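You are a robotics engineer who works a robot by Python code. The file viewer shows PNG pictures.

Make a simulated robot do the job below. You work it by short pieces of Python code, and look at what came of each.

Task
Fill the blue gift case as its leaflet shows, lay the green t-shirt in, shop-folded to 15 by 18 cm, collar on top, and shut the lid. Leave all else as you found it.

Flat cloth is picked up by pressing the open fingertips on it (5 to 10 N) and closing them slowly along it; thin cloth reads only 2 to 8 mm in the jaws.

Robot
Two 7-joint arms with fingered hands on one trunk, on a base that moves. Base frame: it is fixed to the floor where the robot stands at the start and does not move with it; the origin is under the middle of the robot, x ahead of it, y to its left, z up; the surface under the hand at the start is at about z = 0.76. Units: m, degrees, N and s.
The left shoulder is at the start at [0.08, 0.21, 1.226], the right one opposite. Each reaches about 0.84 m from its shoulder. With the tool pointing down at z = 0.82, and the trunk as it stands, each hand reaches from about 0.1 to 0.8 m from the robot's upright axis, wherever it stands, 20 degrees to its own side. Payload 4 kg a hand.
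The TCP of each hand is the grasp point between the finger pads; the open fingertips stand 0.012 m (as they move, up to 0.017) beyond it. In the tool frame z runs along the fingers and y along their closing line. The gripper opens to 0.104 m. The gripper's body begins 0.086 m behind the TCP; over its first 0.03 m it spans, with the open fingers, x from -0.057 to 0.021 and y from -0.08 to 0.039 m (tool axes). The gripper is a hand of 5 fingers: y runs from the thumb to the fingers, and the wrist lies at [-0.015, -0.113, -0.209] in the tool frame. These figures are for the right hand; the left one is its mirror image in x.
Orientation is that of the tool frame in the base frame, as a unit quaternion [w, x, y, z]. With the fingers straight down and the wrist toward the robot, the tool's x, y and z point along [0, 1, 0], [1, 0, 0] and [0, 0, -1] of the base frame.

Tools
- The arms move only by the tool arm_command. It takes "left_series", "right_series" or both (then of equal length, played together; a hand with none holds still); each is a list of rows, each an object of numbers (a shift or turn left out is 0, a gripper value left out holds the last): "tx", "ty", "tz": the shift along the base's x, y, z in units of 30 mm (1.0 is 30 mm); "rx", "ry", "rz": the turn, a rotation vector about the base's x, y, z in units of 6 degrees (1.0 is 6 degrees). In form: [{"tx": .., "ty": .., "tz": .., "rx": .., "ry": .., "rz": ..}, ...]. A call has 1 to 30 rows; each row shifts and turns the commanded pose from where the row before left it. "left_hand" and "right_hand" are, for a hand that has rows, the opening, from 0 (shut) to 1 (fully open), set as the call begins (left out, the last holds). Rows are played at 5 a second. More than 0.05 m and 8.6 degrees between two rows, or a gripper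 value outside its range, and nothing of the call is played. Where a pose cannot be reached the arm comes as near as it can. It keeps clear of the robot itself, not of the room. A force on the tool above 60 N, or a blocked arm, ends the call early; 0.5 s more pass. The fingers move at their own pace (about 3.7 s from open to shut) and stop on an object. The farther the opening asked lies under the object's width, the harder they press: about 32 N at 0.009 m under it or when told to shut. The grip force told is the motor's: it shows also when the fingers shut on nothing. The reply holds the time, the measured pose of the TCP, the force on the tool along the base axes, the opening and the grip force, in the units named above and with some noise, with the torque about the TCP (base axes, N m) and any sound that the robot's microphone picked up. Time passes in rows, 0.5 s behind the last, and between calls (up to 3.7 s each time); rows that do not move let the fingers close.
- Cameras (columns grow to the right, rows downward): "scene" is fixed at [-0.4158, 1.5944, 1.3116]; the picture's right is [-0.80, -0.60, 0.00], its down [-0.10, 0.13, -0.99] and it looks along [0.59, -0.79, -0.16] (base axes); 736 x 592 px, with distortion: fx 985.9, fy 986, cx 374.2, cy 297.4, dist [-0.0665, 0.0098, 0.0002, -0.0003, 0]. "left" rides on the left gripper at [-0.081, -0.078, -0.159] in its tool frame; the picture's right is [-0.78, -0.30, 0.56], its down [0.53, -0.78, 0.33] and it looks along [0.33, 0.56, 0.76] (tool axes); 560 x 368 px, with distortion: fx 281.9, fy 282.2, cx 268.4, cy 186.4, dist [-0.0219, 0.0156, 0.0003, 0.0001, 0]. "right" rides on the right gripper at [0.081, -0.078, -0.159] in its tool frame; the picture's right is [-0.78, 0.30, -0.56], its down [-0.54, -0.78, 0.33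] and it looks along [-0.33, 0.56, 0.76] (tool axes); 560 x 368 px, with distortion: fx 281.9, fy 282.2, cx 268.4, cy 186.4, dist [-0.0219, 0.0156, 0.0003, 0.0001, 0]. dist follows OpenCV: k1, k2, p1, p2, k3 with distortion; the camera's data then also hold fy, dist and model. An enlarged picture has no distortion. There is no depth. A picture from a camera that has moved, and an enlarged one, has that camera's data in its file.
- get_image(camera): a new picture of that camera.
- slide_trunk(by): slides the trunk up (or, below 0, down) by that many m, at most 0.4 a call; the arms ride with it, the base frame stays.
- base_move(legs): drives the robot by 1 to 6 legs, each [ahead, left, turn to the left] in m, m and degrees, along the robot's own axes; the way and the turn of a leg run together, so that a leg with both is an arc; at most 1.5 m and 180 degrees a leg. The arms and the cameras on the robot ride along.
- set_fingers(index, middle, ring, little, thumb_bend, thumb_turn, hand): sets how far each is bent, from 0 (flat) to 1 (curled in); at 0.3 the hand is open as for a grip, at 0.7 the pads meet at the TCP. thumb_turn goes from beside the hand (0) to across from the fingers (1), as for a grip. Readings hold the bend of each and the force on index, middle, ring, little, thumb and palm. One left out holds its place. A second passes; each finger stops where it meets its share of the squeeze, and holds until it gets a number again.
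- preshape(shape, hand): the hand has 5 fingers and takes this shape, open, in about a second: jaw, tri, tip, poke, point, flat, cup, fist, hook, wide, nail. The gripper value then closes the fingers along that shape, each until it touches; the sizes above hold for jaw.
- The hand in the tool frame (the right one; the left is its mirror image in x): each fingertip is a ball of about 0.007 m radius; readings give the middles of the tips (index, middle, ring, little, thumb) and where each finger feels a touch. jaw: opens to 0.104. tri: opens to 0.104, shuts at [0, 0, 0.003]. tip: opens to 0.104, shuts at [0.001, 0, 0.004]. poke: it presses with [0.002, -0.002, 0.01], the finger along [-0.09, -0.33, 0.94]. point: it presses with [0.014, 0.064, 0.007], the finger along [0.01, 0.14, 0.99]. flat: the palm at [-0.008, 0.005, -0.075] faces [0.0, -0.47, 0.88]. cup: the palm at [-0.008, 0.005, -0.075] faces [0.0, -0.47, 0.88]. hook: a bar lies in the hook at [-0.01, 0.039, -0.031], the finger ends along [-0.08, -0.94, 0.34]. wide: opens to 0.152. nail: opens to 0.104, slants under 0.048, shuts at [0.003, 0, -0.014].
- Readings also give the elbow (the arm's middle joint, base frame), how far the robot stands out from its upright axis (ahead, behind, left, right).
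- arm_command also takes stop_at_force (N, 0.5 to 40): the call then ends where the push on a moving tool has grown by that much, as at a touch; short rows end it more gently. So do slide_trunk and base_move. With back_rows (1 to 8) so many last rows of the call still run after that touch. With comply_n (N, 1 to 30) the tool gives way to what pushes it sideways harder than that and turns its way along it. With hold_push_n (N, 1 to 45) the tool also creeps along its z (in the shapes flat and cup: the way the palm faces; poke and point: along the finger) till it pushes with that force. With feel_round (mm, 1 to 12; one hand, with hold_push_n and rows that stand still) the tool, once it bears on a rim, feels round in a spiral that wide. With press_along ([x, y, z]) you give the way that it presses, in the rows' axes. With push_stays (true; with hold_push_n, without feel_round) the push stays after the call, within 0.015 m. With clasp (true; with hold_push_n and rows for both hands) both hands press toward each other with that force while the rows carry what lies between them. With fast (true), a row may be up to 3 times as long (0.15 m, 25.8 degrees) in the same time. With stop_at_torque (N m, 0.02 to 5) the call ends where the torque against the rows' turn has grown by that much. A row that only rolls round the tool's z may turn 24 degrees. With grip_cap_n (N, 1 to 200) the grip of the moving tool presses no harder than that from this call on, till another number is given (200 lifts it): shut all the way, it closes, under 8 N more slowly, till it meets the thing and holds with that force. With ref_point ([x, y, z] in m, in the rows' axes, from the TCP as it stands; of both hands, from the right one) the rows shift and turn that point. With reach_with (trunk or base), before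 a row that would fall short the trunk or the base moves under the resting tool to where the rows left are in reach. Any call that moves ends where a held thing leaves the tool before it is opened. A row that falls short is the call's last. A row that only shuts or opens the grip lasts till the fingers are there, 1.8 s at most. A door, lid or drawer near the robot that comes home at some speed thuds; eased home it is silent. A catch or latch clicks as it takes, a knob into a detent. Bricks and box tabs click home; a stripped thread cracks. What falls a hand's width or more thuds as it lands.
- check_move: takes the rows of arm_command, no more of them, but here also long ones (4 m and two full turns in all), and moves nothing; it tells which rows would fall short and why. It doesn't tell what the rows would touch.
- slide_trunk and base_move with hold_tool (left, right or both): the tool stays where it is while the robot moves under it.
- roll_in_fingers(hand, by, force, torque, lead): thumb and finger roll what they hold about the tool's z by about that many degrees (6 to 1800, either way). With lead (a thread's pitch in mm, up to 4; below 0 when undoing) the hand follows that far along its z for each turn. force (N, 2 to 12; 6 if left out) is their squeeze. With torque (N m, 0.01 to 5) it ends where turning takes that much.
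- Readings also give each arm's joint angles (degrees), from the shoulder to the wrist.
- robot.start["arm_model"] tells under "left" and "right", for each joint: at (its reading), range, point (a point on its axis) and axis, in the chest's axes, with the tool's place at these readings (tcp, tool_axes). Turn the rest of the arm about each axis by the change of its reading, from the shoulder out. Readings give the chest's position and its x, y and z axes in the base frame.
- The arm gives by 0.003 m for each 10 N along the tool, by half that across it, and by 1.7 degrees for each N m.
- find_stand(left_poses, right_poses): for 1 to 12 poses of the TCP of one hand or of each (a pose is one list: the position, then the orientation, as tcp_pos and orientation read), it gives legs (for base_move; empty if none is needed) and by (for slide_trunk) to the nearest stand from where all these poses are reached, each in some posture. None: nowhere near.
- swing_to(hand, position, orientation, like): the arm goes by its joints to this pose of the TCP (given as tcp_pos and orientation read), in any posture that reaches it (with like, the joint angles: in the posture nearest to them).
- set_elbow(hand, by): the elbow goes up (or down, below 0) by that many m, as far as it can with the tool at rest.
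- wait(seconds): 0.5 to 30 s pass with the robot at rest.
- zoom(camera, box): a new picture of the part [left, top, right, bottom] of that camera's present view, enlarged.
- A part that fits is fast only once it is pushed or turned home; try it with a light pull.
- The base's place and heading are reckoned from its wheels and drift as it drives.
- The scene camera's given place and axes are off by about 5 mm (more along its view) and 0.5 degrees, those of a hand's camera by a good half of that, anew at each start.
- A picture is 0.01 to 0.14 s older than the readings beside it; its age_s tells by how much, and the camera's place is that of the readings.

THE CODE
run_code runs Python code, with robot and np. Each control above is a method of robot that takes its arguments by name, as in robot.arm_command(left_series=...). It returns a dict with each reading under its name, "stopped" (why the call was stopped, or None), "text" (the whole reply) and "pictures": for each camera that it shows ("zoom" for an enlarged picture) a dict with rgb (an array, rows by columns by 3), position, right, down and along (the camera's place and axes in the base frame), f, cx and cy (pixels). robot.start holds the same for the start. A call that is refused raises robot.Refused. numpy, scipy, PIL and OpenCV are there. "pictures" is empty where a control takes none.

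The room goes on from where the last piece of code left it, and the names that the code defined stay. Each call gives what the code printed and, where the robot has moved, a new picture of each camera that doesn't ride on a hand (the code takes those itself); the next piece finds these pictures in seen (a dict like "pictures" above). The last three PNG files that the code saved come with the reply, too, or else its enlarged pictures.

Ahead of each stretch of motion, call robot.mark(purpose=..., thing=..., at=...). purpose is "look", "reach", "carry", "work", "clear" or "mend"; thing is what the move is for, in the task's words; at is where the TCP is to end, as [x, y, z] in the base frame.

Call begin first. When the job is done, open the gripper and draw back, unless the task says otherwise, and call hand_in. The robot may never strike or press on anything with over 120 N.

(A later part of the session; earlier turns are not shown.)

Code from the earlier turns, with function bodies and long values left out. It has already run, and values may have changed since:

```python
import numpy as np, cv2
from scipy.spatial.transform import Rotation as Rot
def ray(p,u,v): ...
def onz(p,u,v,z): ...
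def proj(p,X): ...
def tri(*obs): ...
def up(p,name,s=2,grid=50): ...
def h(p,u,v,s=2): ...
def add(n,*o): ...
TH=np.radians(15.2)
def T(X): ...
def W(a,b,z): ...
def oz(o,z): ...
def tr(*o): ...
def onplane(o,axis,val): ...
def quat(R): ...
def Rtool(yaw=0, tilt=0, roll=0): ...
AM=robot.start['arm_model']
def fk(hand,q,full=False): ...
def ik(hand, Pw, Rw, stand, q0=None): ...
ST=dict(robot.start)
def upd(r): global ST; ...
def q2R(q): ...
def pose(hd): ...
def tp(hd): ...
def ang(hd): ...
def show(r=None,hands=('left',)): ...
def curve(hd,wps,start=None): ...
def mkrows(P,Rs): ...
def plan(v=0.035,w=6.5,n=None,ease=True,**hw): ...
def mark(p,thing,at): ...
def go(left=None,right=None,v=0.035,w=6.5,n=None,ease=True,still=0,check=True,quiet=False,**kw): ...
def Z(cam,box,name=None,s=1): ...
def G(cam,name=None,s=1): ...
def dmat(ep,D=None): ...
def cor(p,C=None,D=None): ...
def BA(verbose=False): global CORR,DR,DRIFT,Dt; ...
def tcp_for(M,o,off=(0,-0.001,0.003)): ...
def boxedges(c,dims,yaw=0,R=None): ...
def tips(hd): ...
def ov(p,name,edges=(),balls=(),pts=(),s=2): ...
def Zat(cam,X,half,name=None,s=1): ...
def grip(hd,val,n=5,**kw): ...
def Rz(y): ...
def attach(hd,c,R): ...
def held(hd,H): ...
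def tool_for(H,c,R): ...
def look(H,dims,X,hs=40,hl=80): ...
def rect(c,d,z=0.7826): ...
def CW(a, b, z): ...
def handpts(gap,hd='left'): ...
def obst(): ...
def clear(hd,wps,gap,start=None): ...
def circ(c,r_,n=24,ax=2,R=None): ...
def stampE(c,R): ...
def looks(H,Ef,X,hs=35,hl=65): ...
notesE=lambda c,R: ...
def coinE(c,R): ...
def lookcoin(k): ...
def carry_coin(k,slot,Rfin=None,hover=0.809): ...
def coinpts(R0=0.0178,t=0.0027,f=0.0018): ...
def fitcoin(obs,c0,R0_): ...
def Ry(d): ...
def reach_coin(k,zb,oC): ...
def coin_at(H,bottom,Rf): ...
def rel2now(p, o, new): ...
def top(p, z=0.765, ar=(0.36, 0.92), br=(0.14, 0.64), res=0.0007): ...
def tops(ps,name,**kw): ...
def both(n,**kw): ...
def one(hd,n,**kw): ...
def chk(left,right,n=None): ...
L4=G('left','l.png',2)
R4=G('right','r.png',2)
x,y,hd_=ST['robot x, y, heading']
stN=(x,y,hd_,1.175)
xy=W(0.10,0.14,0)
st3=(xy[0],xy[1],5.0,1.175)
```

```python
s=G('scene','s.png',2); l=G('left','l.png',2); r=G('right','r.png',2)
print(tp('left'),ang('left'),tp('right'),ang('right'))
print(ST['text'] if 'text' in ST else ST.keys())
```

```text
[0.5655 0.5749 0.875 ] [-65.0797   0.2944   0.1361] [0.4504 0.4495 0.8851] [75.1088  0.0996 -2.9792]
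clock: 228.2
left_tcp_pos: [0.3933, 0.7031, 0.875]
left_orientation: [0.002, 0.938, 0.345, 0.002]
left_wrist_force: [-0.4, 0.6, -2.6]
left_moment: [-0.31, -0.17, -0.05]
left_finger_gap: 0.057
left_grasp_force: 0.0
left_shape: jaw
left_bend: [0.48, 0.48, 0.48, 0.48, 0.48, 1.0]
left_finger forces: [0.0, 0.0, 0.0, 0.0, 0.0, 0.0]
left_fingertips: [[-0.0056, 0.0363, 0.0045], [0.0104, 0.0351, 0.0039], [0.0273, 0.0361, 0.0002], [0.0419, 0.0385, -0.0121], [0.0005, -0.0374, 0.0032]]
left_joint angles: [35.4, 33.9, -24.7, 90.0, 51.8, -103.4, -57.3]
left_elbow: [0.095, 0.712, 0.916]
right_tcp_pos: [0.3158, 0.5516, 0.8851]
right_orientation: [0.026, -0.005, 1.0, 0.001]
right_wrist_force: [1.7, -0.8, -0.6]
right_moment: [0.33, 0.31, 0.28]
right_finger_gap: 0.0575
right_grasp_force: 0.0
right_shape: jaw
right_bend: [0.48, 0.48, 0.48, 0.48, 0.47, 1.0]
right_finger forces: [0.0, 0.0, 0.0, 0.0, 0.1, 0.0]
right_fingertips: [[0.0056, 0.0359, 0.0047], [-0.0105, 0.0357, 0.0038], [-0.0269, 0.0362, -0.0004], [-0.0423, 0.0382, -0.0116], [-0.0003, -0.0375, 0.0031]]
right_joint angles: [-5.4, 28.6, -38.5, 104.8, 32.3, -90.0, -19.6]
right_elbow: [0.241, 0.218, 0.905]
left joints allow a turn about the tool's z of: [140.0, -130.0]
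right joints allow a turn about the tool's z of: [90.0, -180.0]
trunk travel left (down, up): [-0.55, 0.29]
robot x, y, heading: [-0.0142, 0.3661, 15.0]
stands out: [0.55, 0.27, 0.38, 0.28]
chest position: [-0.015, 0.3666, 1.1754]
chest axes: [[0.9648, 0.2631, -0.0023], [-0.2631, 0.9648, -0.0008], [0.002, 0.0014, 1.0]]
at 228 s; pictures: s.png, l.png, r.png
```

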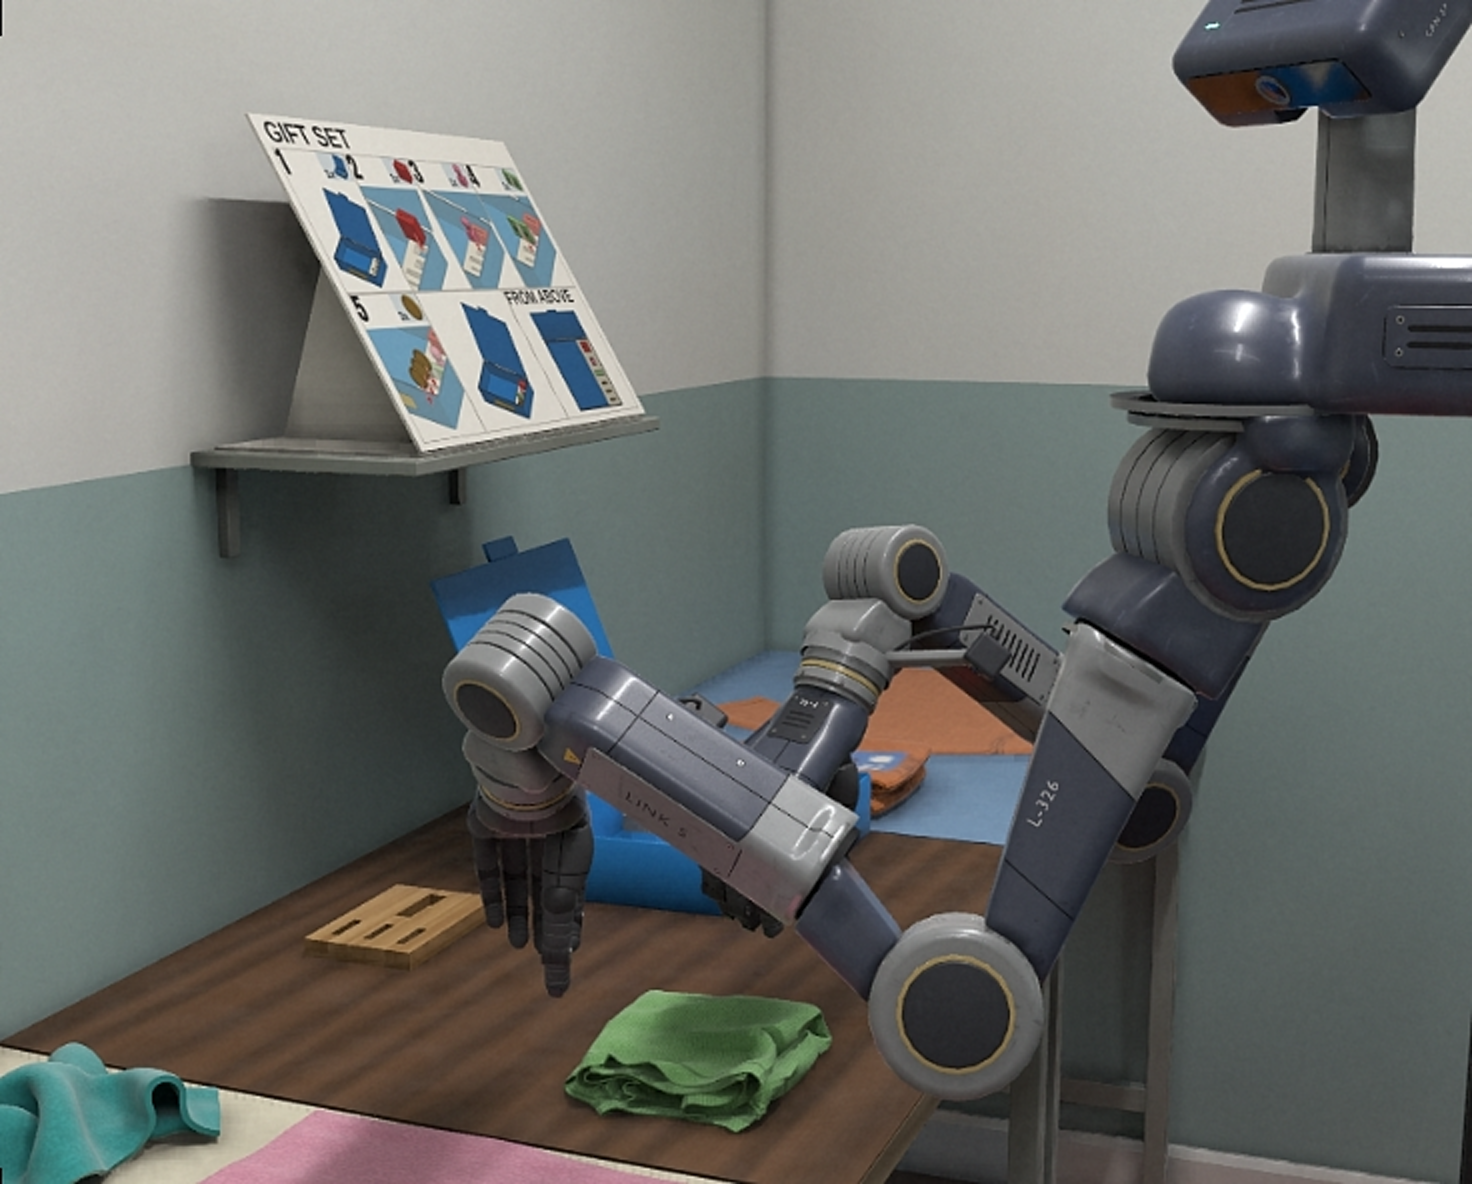

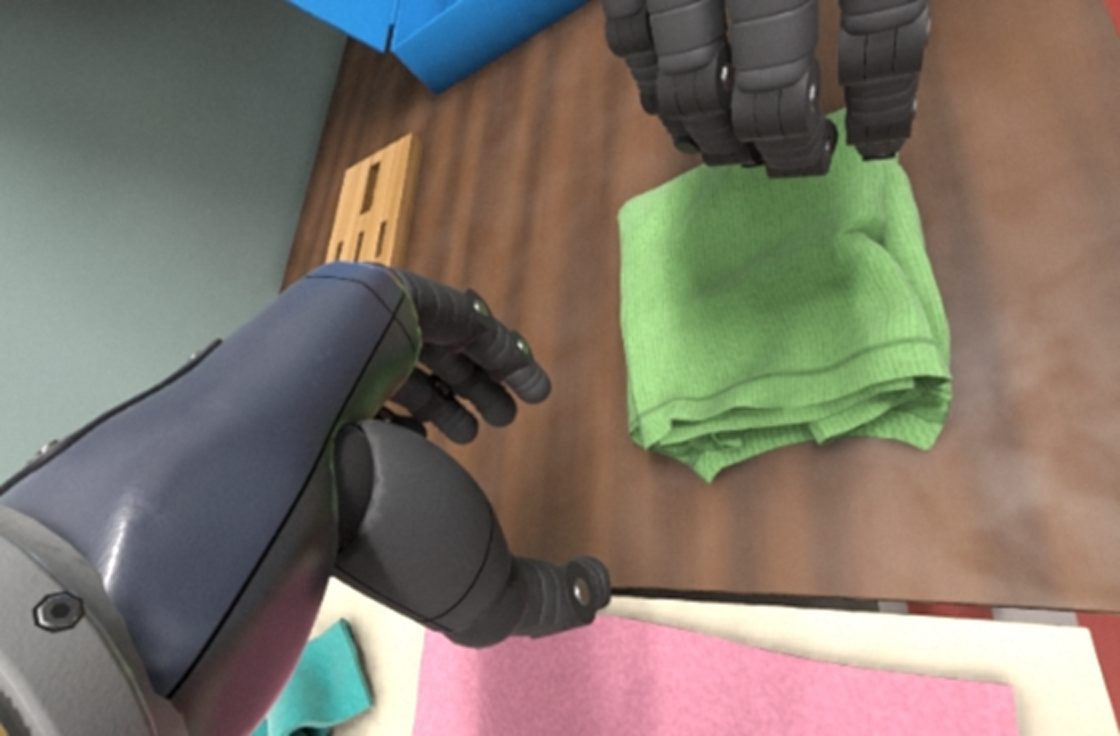

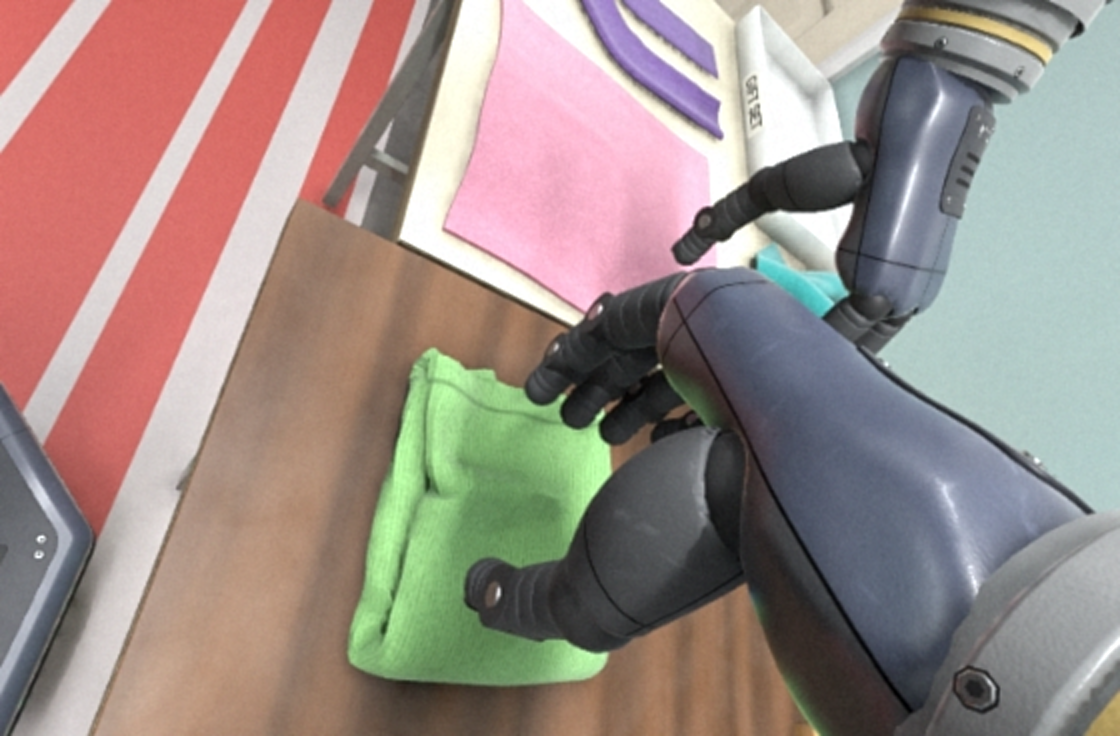

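```python
def stand(a,b,hd=0,z=1.1754):
    p=W(a,b,0); return (p[0],p[1],np.degrees(TH)+hd,z)
np.set_printoptions(precision=3,suppress=True,linewidth=160)
qL=ST['left_joint angles']; qR=ST['right_joint angles']
print(np.array(AM['left']['range']).T)
now=stand(0.083,0.357)
for nm,p,an in [('pick',(0.514,0.392,0.78),(-90,-10,0)),('pick18',(0.514,0.392,0.78),(-90,-18,0)),('lift',(0.514,0.41,0.96),(-90,5,0)),('turn',(0.53,0.38,0.99),(2,15,0))]:
    q,e,el,wr=ik('left',W(*p),Rtool(*an),now,qL); print(nm,q.round(0),round(e,1),el,wr)
for sb in (0.14,0.08,0.02):
  st=stand(0.095,sb); print('stand b',sb)
  for nm,p,an in [('over',(0.77,0.06,0.985),(2,15,0)),('touch',(0.77,0.06,0.91),(2,15,0)),('end',(0.65,0.055,0.79),(2,25,0)),('lid0',(0.885,0.025,1.0),(2,45,0)),('lid1',(0.58,0.015,0.84),(2,60,0))]:
    q,e,el,wr=ik('left',W(*p),Rtool(*an),st,qL); print(' L',nm,q.round(0),round(e,1),el,wr)
    if nm.startswith('lid'):
        q,e,el,wr=ik('right',W(*p),Rtool(*an),st,qR); print(' R',nm,q.round(0),round(e,1),el,wr)
tops([l,r],'t.png',z=0.78,ar=(0.40,0.65),br=(0.33,0.61),res=0.0004)
```

```text
[[-107.  -66. -147.    2. -164. -115. -172.]
 [ 107.  124.  147.  147.  164.  115.  172.]]
pick [ 14.  28. -41.  85.  42. -92. -57.] 0.0 [0.284 0.61  0.905] [0.529 0.467 1.006]
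pick18 [ 10.  32. -44.  83.  38. -95. -52.] 0.0 [0.302 0.605 0.913] [0.529 0.435 1.014]
lift [  17.   42.  -28.   97.   66. -108.  -46.] 0.0 [0.339 0.629 0.942] [0.529 0.541 1.158]
turn [  -8.   34.  -39.  119.  -18. -109.   39.] 0.0 [0.316 0.558 0.919] [0.366 0.389 1.163]
stand b 0.14
 L over [-18.  65. -34.  54.  -5. -75.  47.] 0.0 [0.428 0.278 1.034] [0.606 0.069 1.158]
 L touch [-18.  58. -35.  51.  -9. -67.  52.] 0.0 [0.41  0.283 1.003] [0.606 0.069 1.083]
 L end [-15.  31. -50.  69. -36. -66.  76.] 0.0 [0.316 0.327 0.912] [0.458 0.063 0.932]
 L lid0 [-26.  76. -63.  16. -25. -42.  91.] 0.0 [0.44  0.24  1.092] [0.656 0.032 1.068]
 R lid0 [ -5.  48.  -8.  59. -16. -27.  21.] 0.0 [ 0.383 -0.057  0.961] [0.657 0.002 1.068]
 L lid1 [ 74. -37. -93.  62.  17.  46. -53.] 0.0 [0.103 0.18  0.937] [0.342 0.022 0.846]
 R lid1 [  5. -20. -16.  95.  19.  23. -24.] 0.0 [ 0.052 -0.065  0.9  ] [ 0.343 -0.008  0.846]
stand b 0.08
 L over [-11.  59. -31.  65.  -5. -77.  40.] 0.0 [0.419 0.251 1.008] [0.606 0.069 1.158]
 L touch [-11.  52. -32.  62.  -9. -68.  44.] 0.0 [0.396 0.256 0.977] [0.606 0.069 1.083]
 L end [ -4.  22. -47.  79. -38. -60.  66.] 0.0 [0.272 0.296 0.892] [0.458 0.063 0.932]
 L lid0 [-15.  66. -46.  36. -34. -43.  78.] 0.0 [0.436 0.235 1.041] [0.656 0.032 1.068]
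 R lid0 [ -7.  51. -17.  55. -29. -30.  41.] 0.0 [ 0.394 -0.108  0.973] [0.657 0.002 1.068]
 L lid1 [-24.   9. -40.  74.  84.  67. -76.] 0.0 [0.207 0.288 0.877] [0.342 0.022 0.846]
 R lid1 [ 20. -19. -38.  91.  29.  27. -41.] 0.0 [ 0.062 -0.104  0.897] [ 0.343 -0.008  0.846]
stand b 0.02
 L over [ -4.  55. -28.  72.  -3. -77.  32.] 0.0 [0.408 0.22  0.989] [0.606 0.069 1.158]
 L touch [ -4.  47. -28.  69.  -7. -67.  35.] 0.0 [0.38  0.223 0.958] [0.606 0.069 1.083]
 L end [  4.  13. -42.  86. -37. -51.  54.] 0.0 [0.225 0.246 0.88 ] [0.458 0.063 0.932]
 L lid0 [ -9.  58. -34.  47. -36. -39.  65.] 0.0 [0.417 0.202 1.003] [0.656 0.032 1.068]
 R lid0 [-10.  57. -31.  48. -34. -35.  60.] 0.0 [ 0.414 -0.161  0.999] [0.657 0.002 1.068]
 L lid1 [ 46. -22. -71.  83.  36.  37. -56.] 0.0 [0.079 0.157 0.9  ] [0.342 0.022 0.846]
 R lid1 [ -26.   -6.  -19.   86. -112.  -46.  111.] 0.0 [ 0.13  -0.219  0.879] [ 0.343 -0.008  0.846]
at 228 s; pictures: t.png
```

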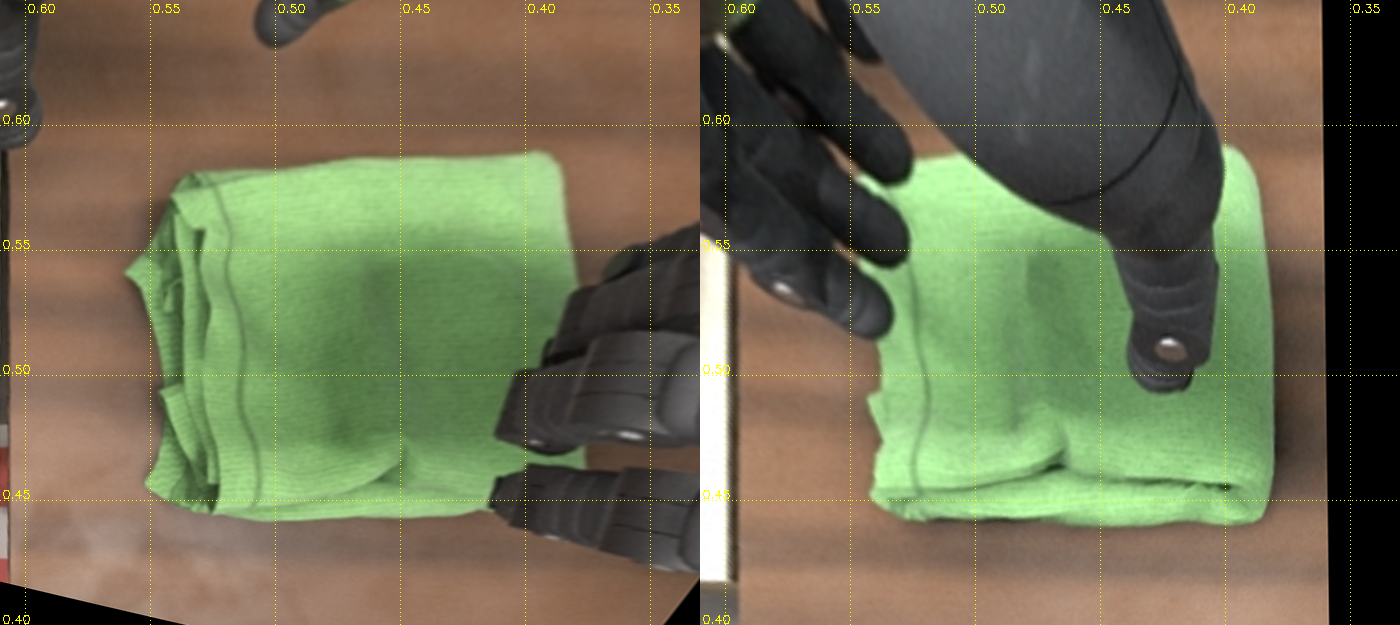

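```python
mark('reach','green t-shirt',(0.514,0.391,0.78))
r_=go(left=[((0.527,0.44,0.865),(-84,-8,0)),((0.514,0.391,0.812),(-90,-12,0))],
      right=[((0.45,0.24,0.93),(66,5,0)),((0.46,0.10,0.95),(58,10,0))],left_hand=0.43,v=0.04)
l=G('left','l.png',2); s=Zat('scene',(0.514,0.44,0.80),110,'s.png',2)
```

```text
t 231.1 stopped: None
left tcp [0.514 0.389 0.812] ang [-90.  -12.2   0. ] F [ 1.1 -0.1 -1.1] gap 0.0442 grip 0.1 ff [0.0, 0.0, 0.0, 0.0, 0.0, 0.0] q [12.8, 32.8, -42.2, 87.6, 43.6, -96.5, -51.3]
right tcp [0.46  0.099 0.95 ] ang [57.8 10.5 -0.1] F [-0.  -0.4 -0.2] gap 0.0575 grip 0.1 ff [0.1, 0.0, 0.0, 0.0, 0.0, 0.0] q [59.2, 28.4, -25.5, 112.9, 71.0, -115.0, -47.6]
  | left joints allow a turn about the tool's z of: [140.0, -130.0]
  | right joints allow a turn about the tool's z of: [90.0, -160.0]
at 231 s; pictures: scene, l.png, s.png
```

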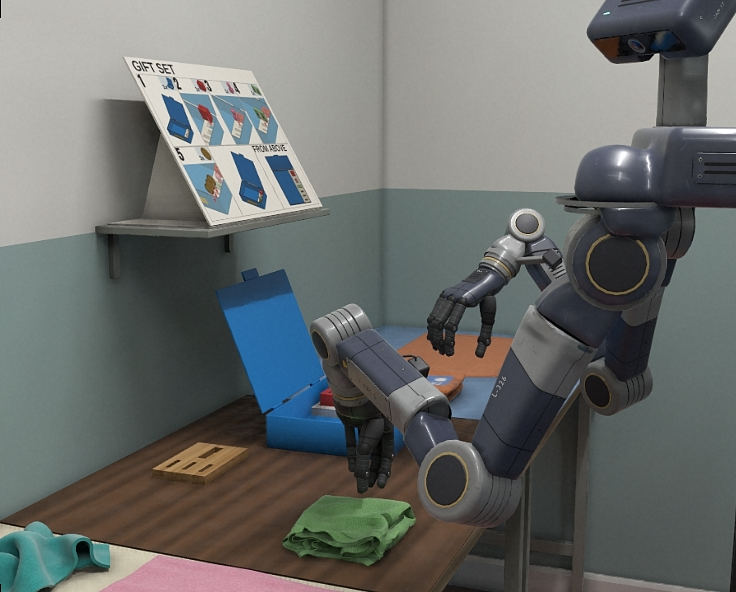

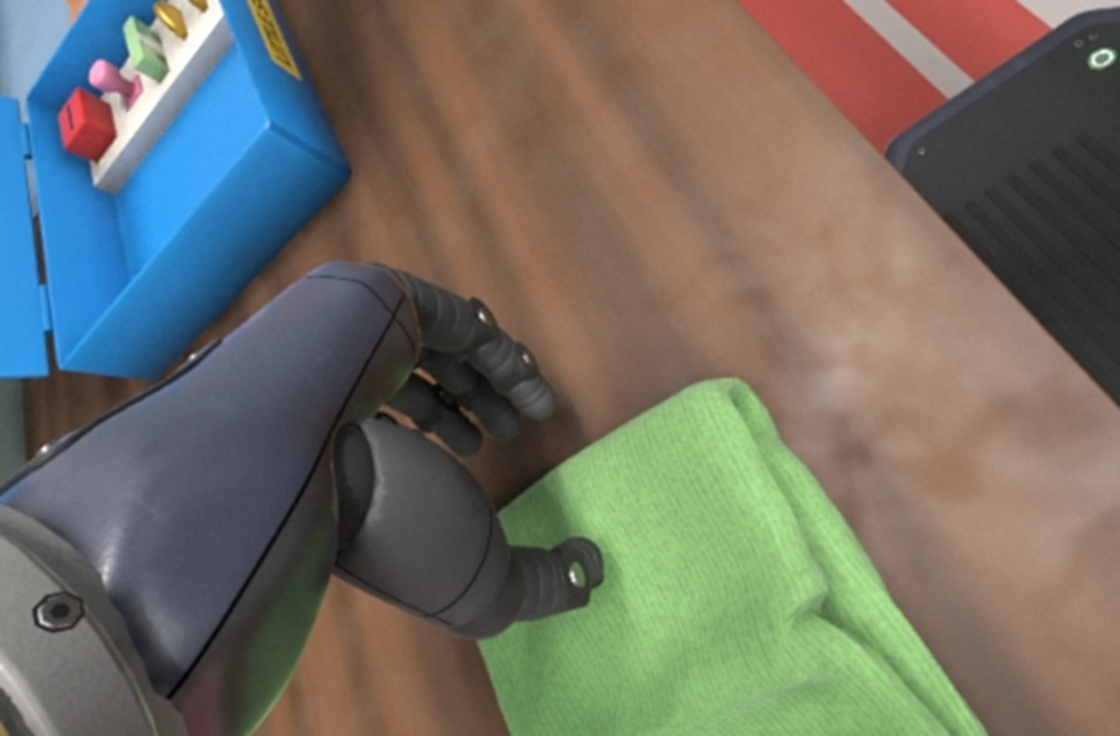

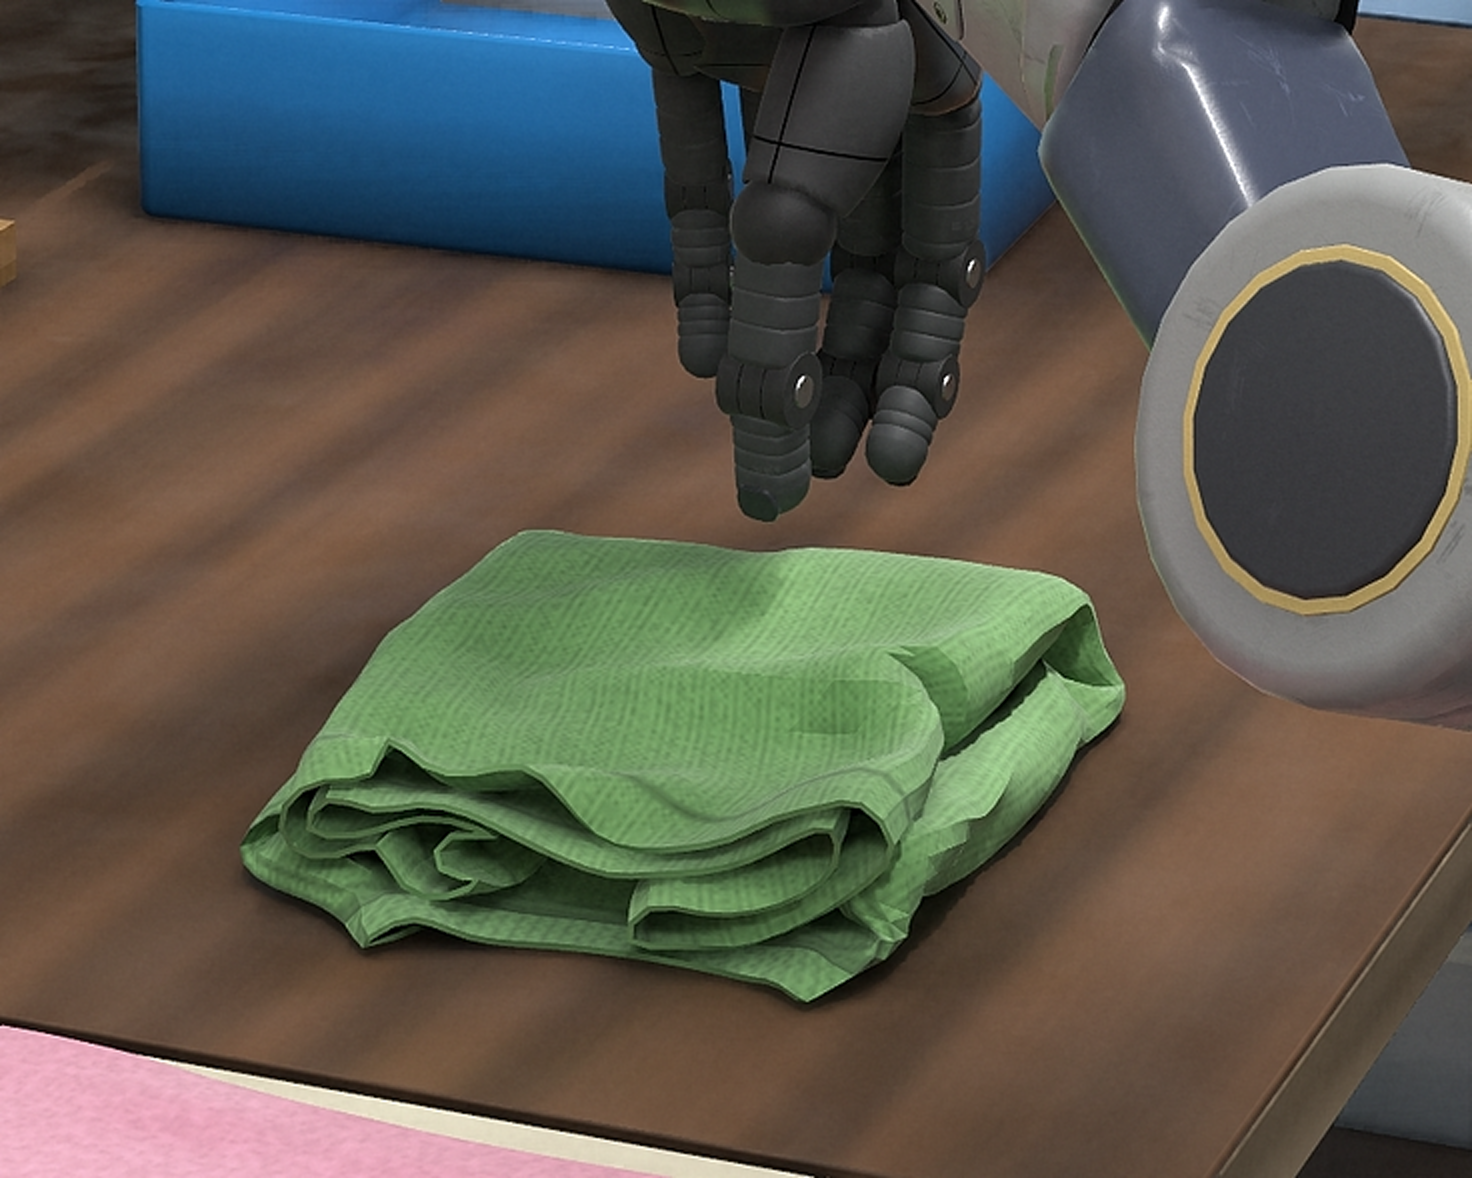

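```python
r_=go(left=[((0.514,0.391,0.785),(-90,-11,0))],v=0.012)
r_=one('left',4,hold_push_n=6)
l=G('left','l.png',2); s=Zat('scene',(0.514,0.44,0.80),110,'s.png',2)
```

```text
t 232.6 stopped: None
left tcp [0.515 0.391 0.785] ang [-90.  -11.    0.2] F [ 1.2 -0.8 -0.6] gap 0.0442 grip 0.1 ff [0.1, 0.0, 0.0, 0.0, 0.0, 0.0] q [14.1, 29.8, -42.6, 85.3, 42.6, -92.5, -55.3]
  | left joints allow a turn about the tool's z of: [140.0, -140.0]
t 233.8 stopped: None
left tcp [0.514 0.392 0.777] ang [-90.  -10.8   0.3] F [ 1.2 -0.1  2.6] gap 0.0442 grip 0.1 ff [2.7, 0.0, 0.1, 0.0, 0.1, 0.1] q [14.6, 28.9, -42.7, 84.6, 42.2, -91.4, -56.5]
  | left joints allow a turn about the tool's z of: [140.0, -140.0]
[[-0.0054, 0.0275, 0.0034], [0.0103, 0.0296, 0.0036], [0.0275, 0.0303, -0.0003], [0.0424, 0.0328, -0.012], [-0.0004, -0.0297, 0.0029]]
at 234 s; pictures: scene, l.png, s.png
```

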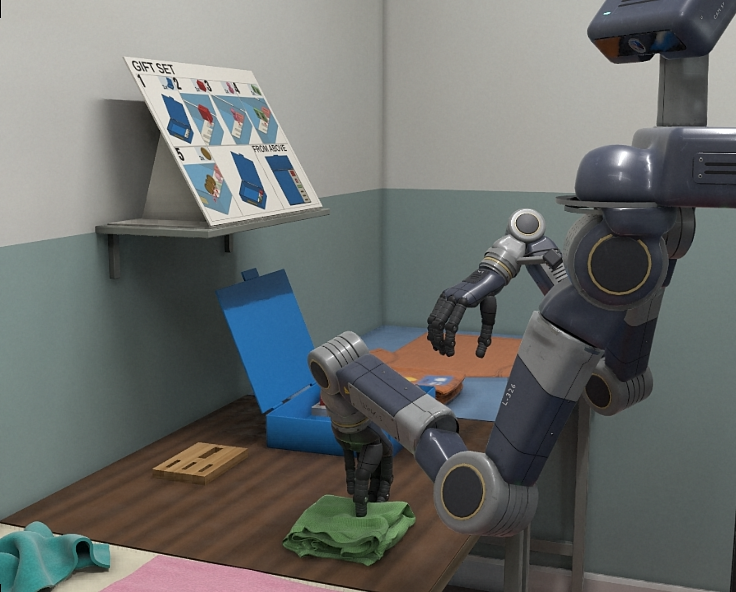

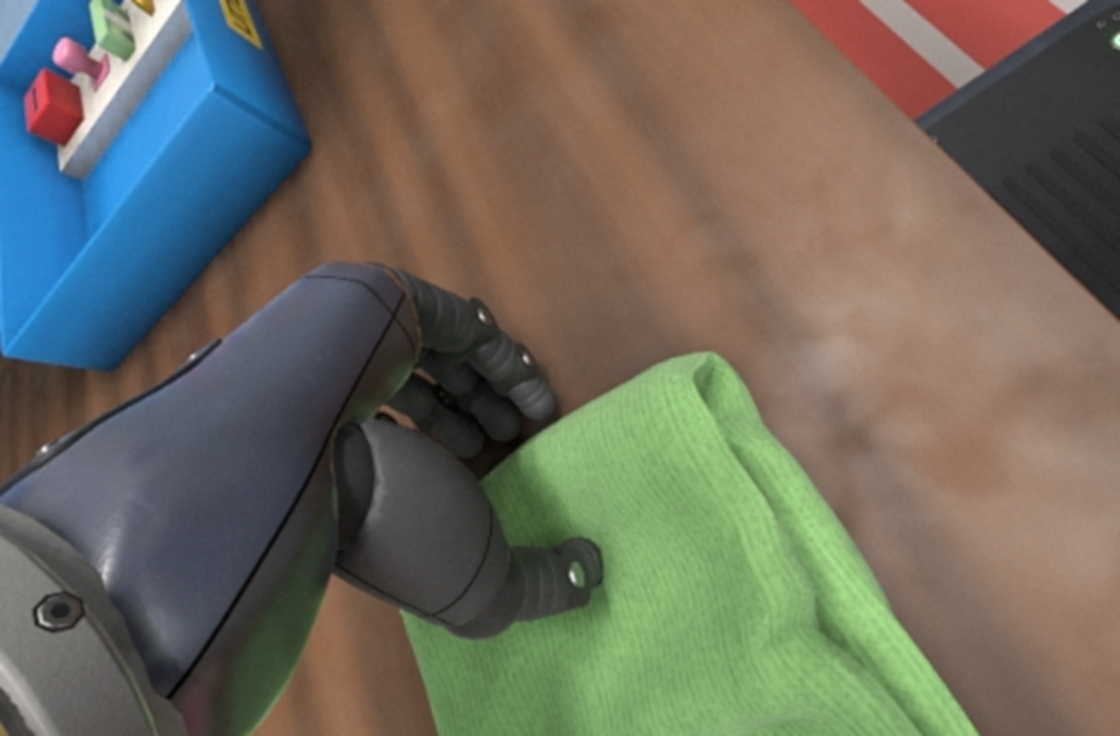

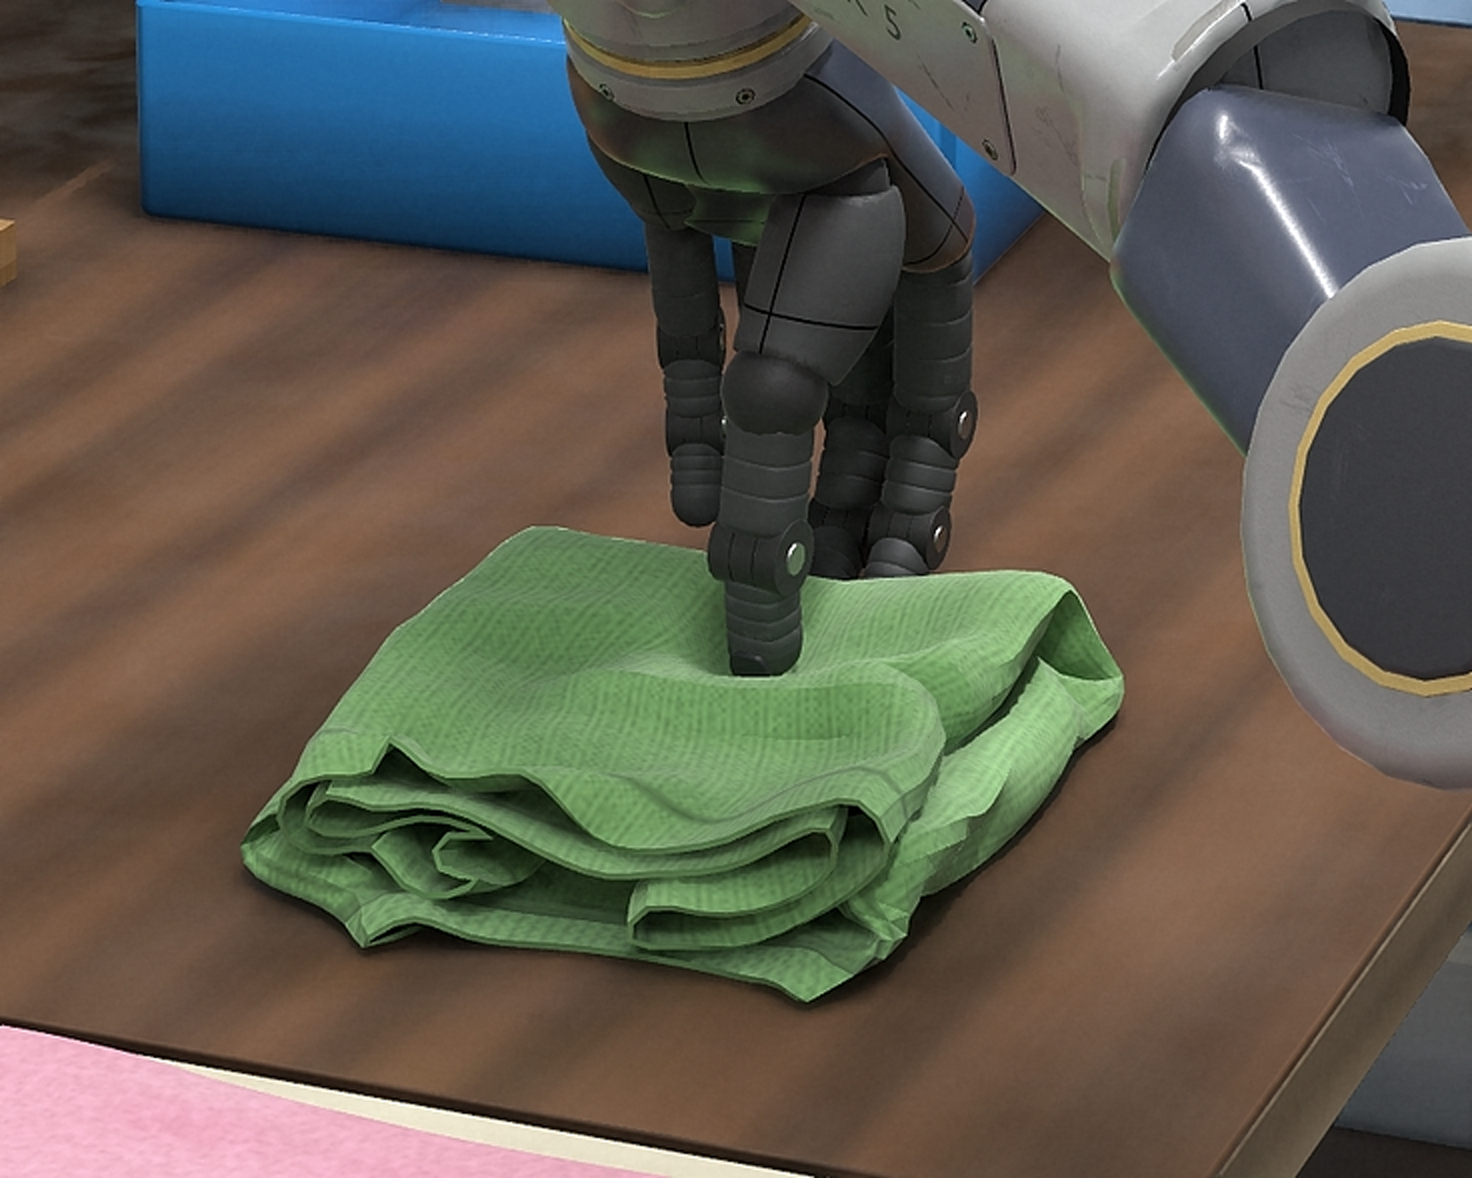

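```python
mark('work','green t-shirt',(0.514,0.392,0.773))
ax=Rot.from_euler('z',np.degrees(TH)-90,degrees=True).as_matrix()@np.array([0,-1.,0])
rows=[]
for i in range(10):
    dr=ax*(1.5/6 if i<3 else 0); dz=-0.0011 if i<3 else (-0.0004 if i<8 else 0)
    rows.append(dict(tz=dz/0.03,rx=float(dr[0]),ry=float(dr[1]),rz=float(dr[2])))
r_=upd(robot.arm_command(left_series=rows,left_hand=0,hold_push_n=7,grip_cap_n=16)); show(r_); print(r_['left_fingertips'])
l=G('left','l.png',2); s=Zat('scene',(0.514,0.44,0.80),110,'s.png',2)
```

```text
t 236.3 stopped: None
left tcp [0.515 0.394 0.775] ang [-89.8  -6.8   0.1] F [1.  0.5 7.1] gap 0.0 grip 15.7 ff [0.0, 0.1, 0.0, 0.1, 0.0, 0.0] q [16.4, 27.3, -41.2, 84.4, 44.9, -90.1, -59.7]
  | left joints allow a turn about the tool's z of: [140.0, -150.0]
[[-0.01, -0.001, 0.0031], [0.0099, -0.0005, 0.0027], [0.0273, -0.0001, -0.0003], [0.0431, 0.0016, -0.0119], [-0.0006, -0.0168, 0.0032]]
at 237 s; pictures: scene, l.png, s.png
```

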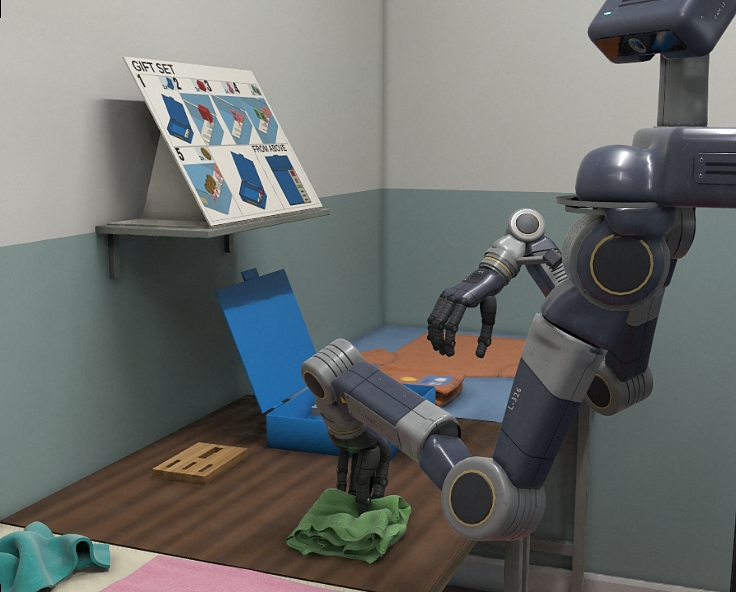

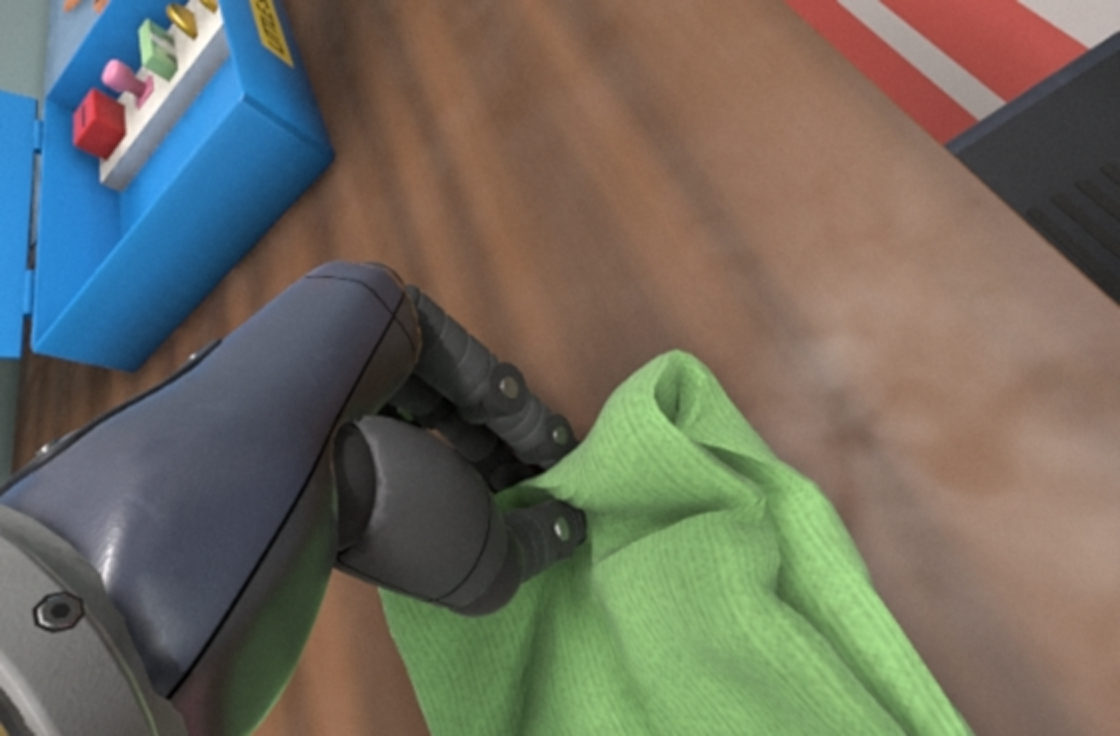

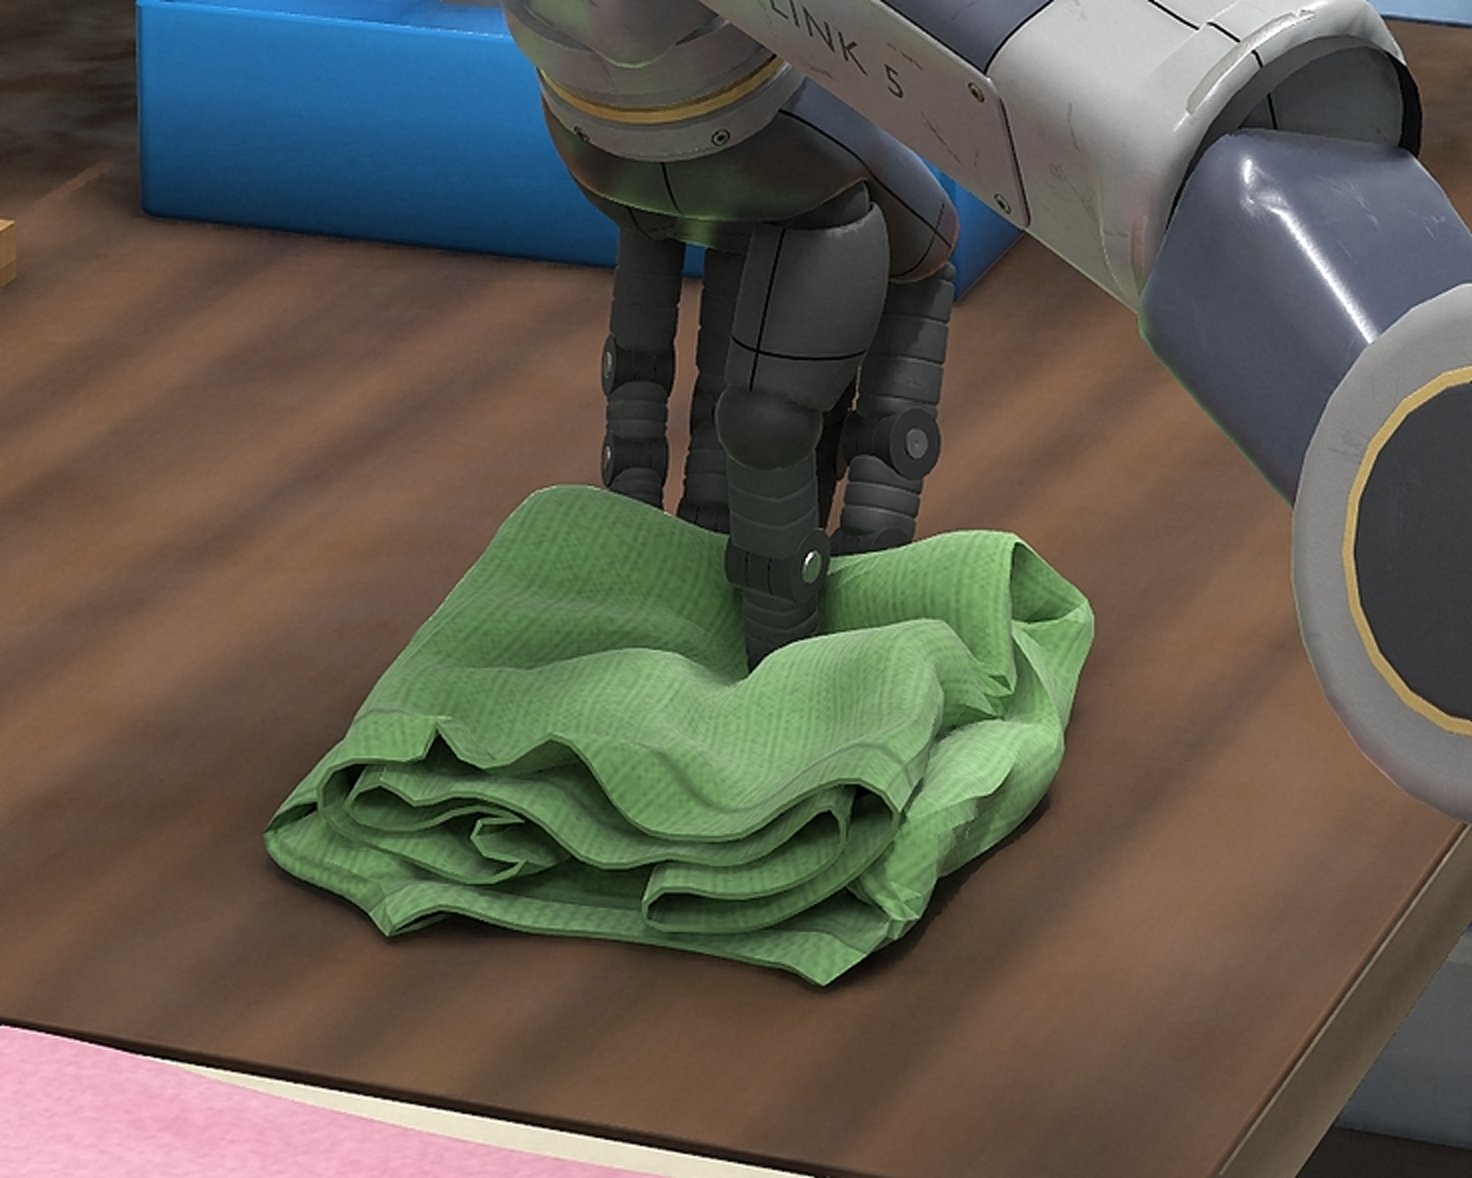

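```python
mark('carry','green t-shirt',(0.65,0.055,0.79))
r_=go(left=[((0.515,0.398,0.82),(-90,-2,0)),((0.515,0.415,0.885),(-88,2,0))],v=0.018)
l=G('left','l.png',2); s=Zat('scene',(0.514,0.44,0.83),130,'s.png',2); r=G('right','r.png',2)
```

```text
t 239.8 stopped: None
left tcp [0.514 0.414 0.881] ang [-88.3   2.2  -0.1] F [ 0.3  0.  -2.5] gap 0.0 grip 15.8 ff [0.0, 0.0, 0.0, 0.0, 0.1, 0.0] q [19.9, 32.5, -33.3, 95.3, 57.1, -101.8, -53.8]
  | left joints allow a turn about the tool's z of: [150.0, -120.0]
at 242 s; pictures: scene, l.png, s.png, r.png
```

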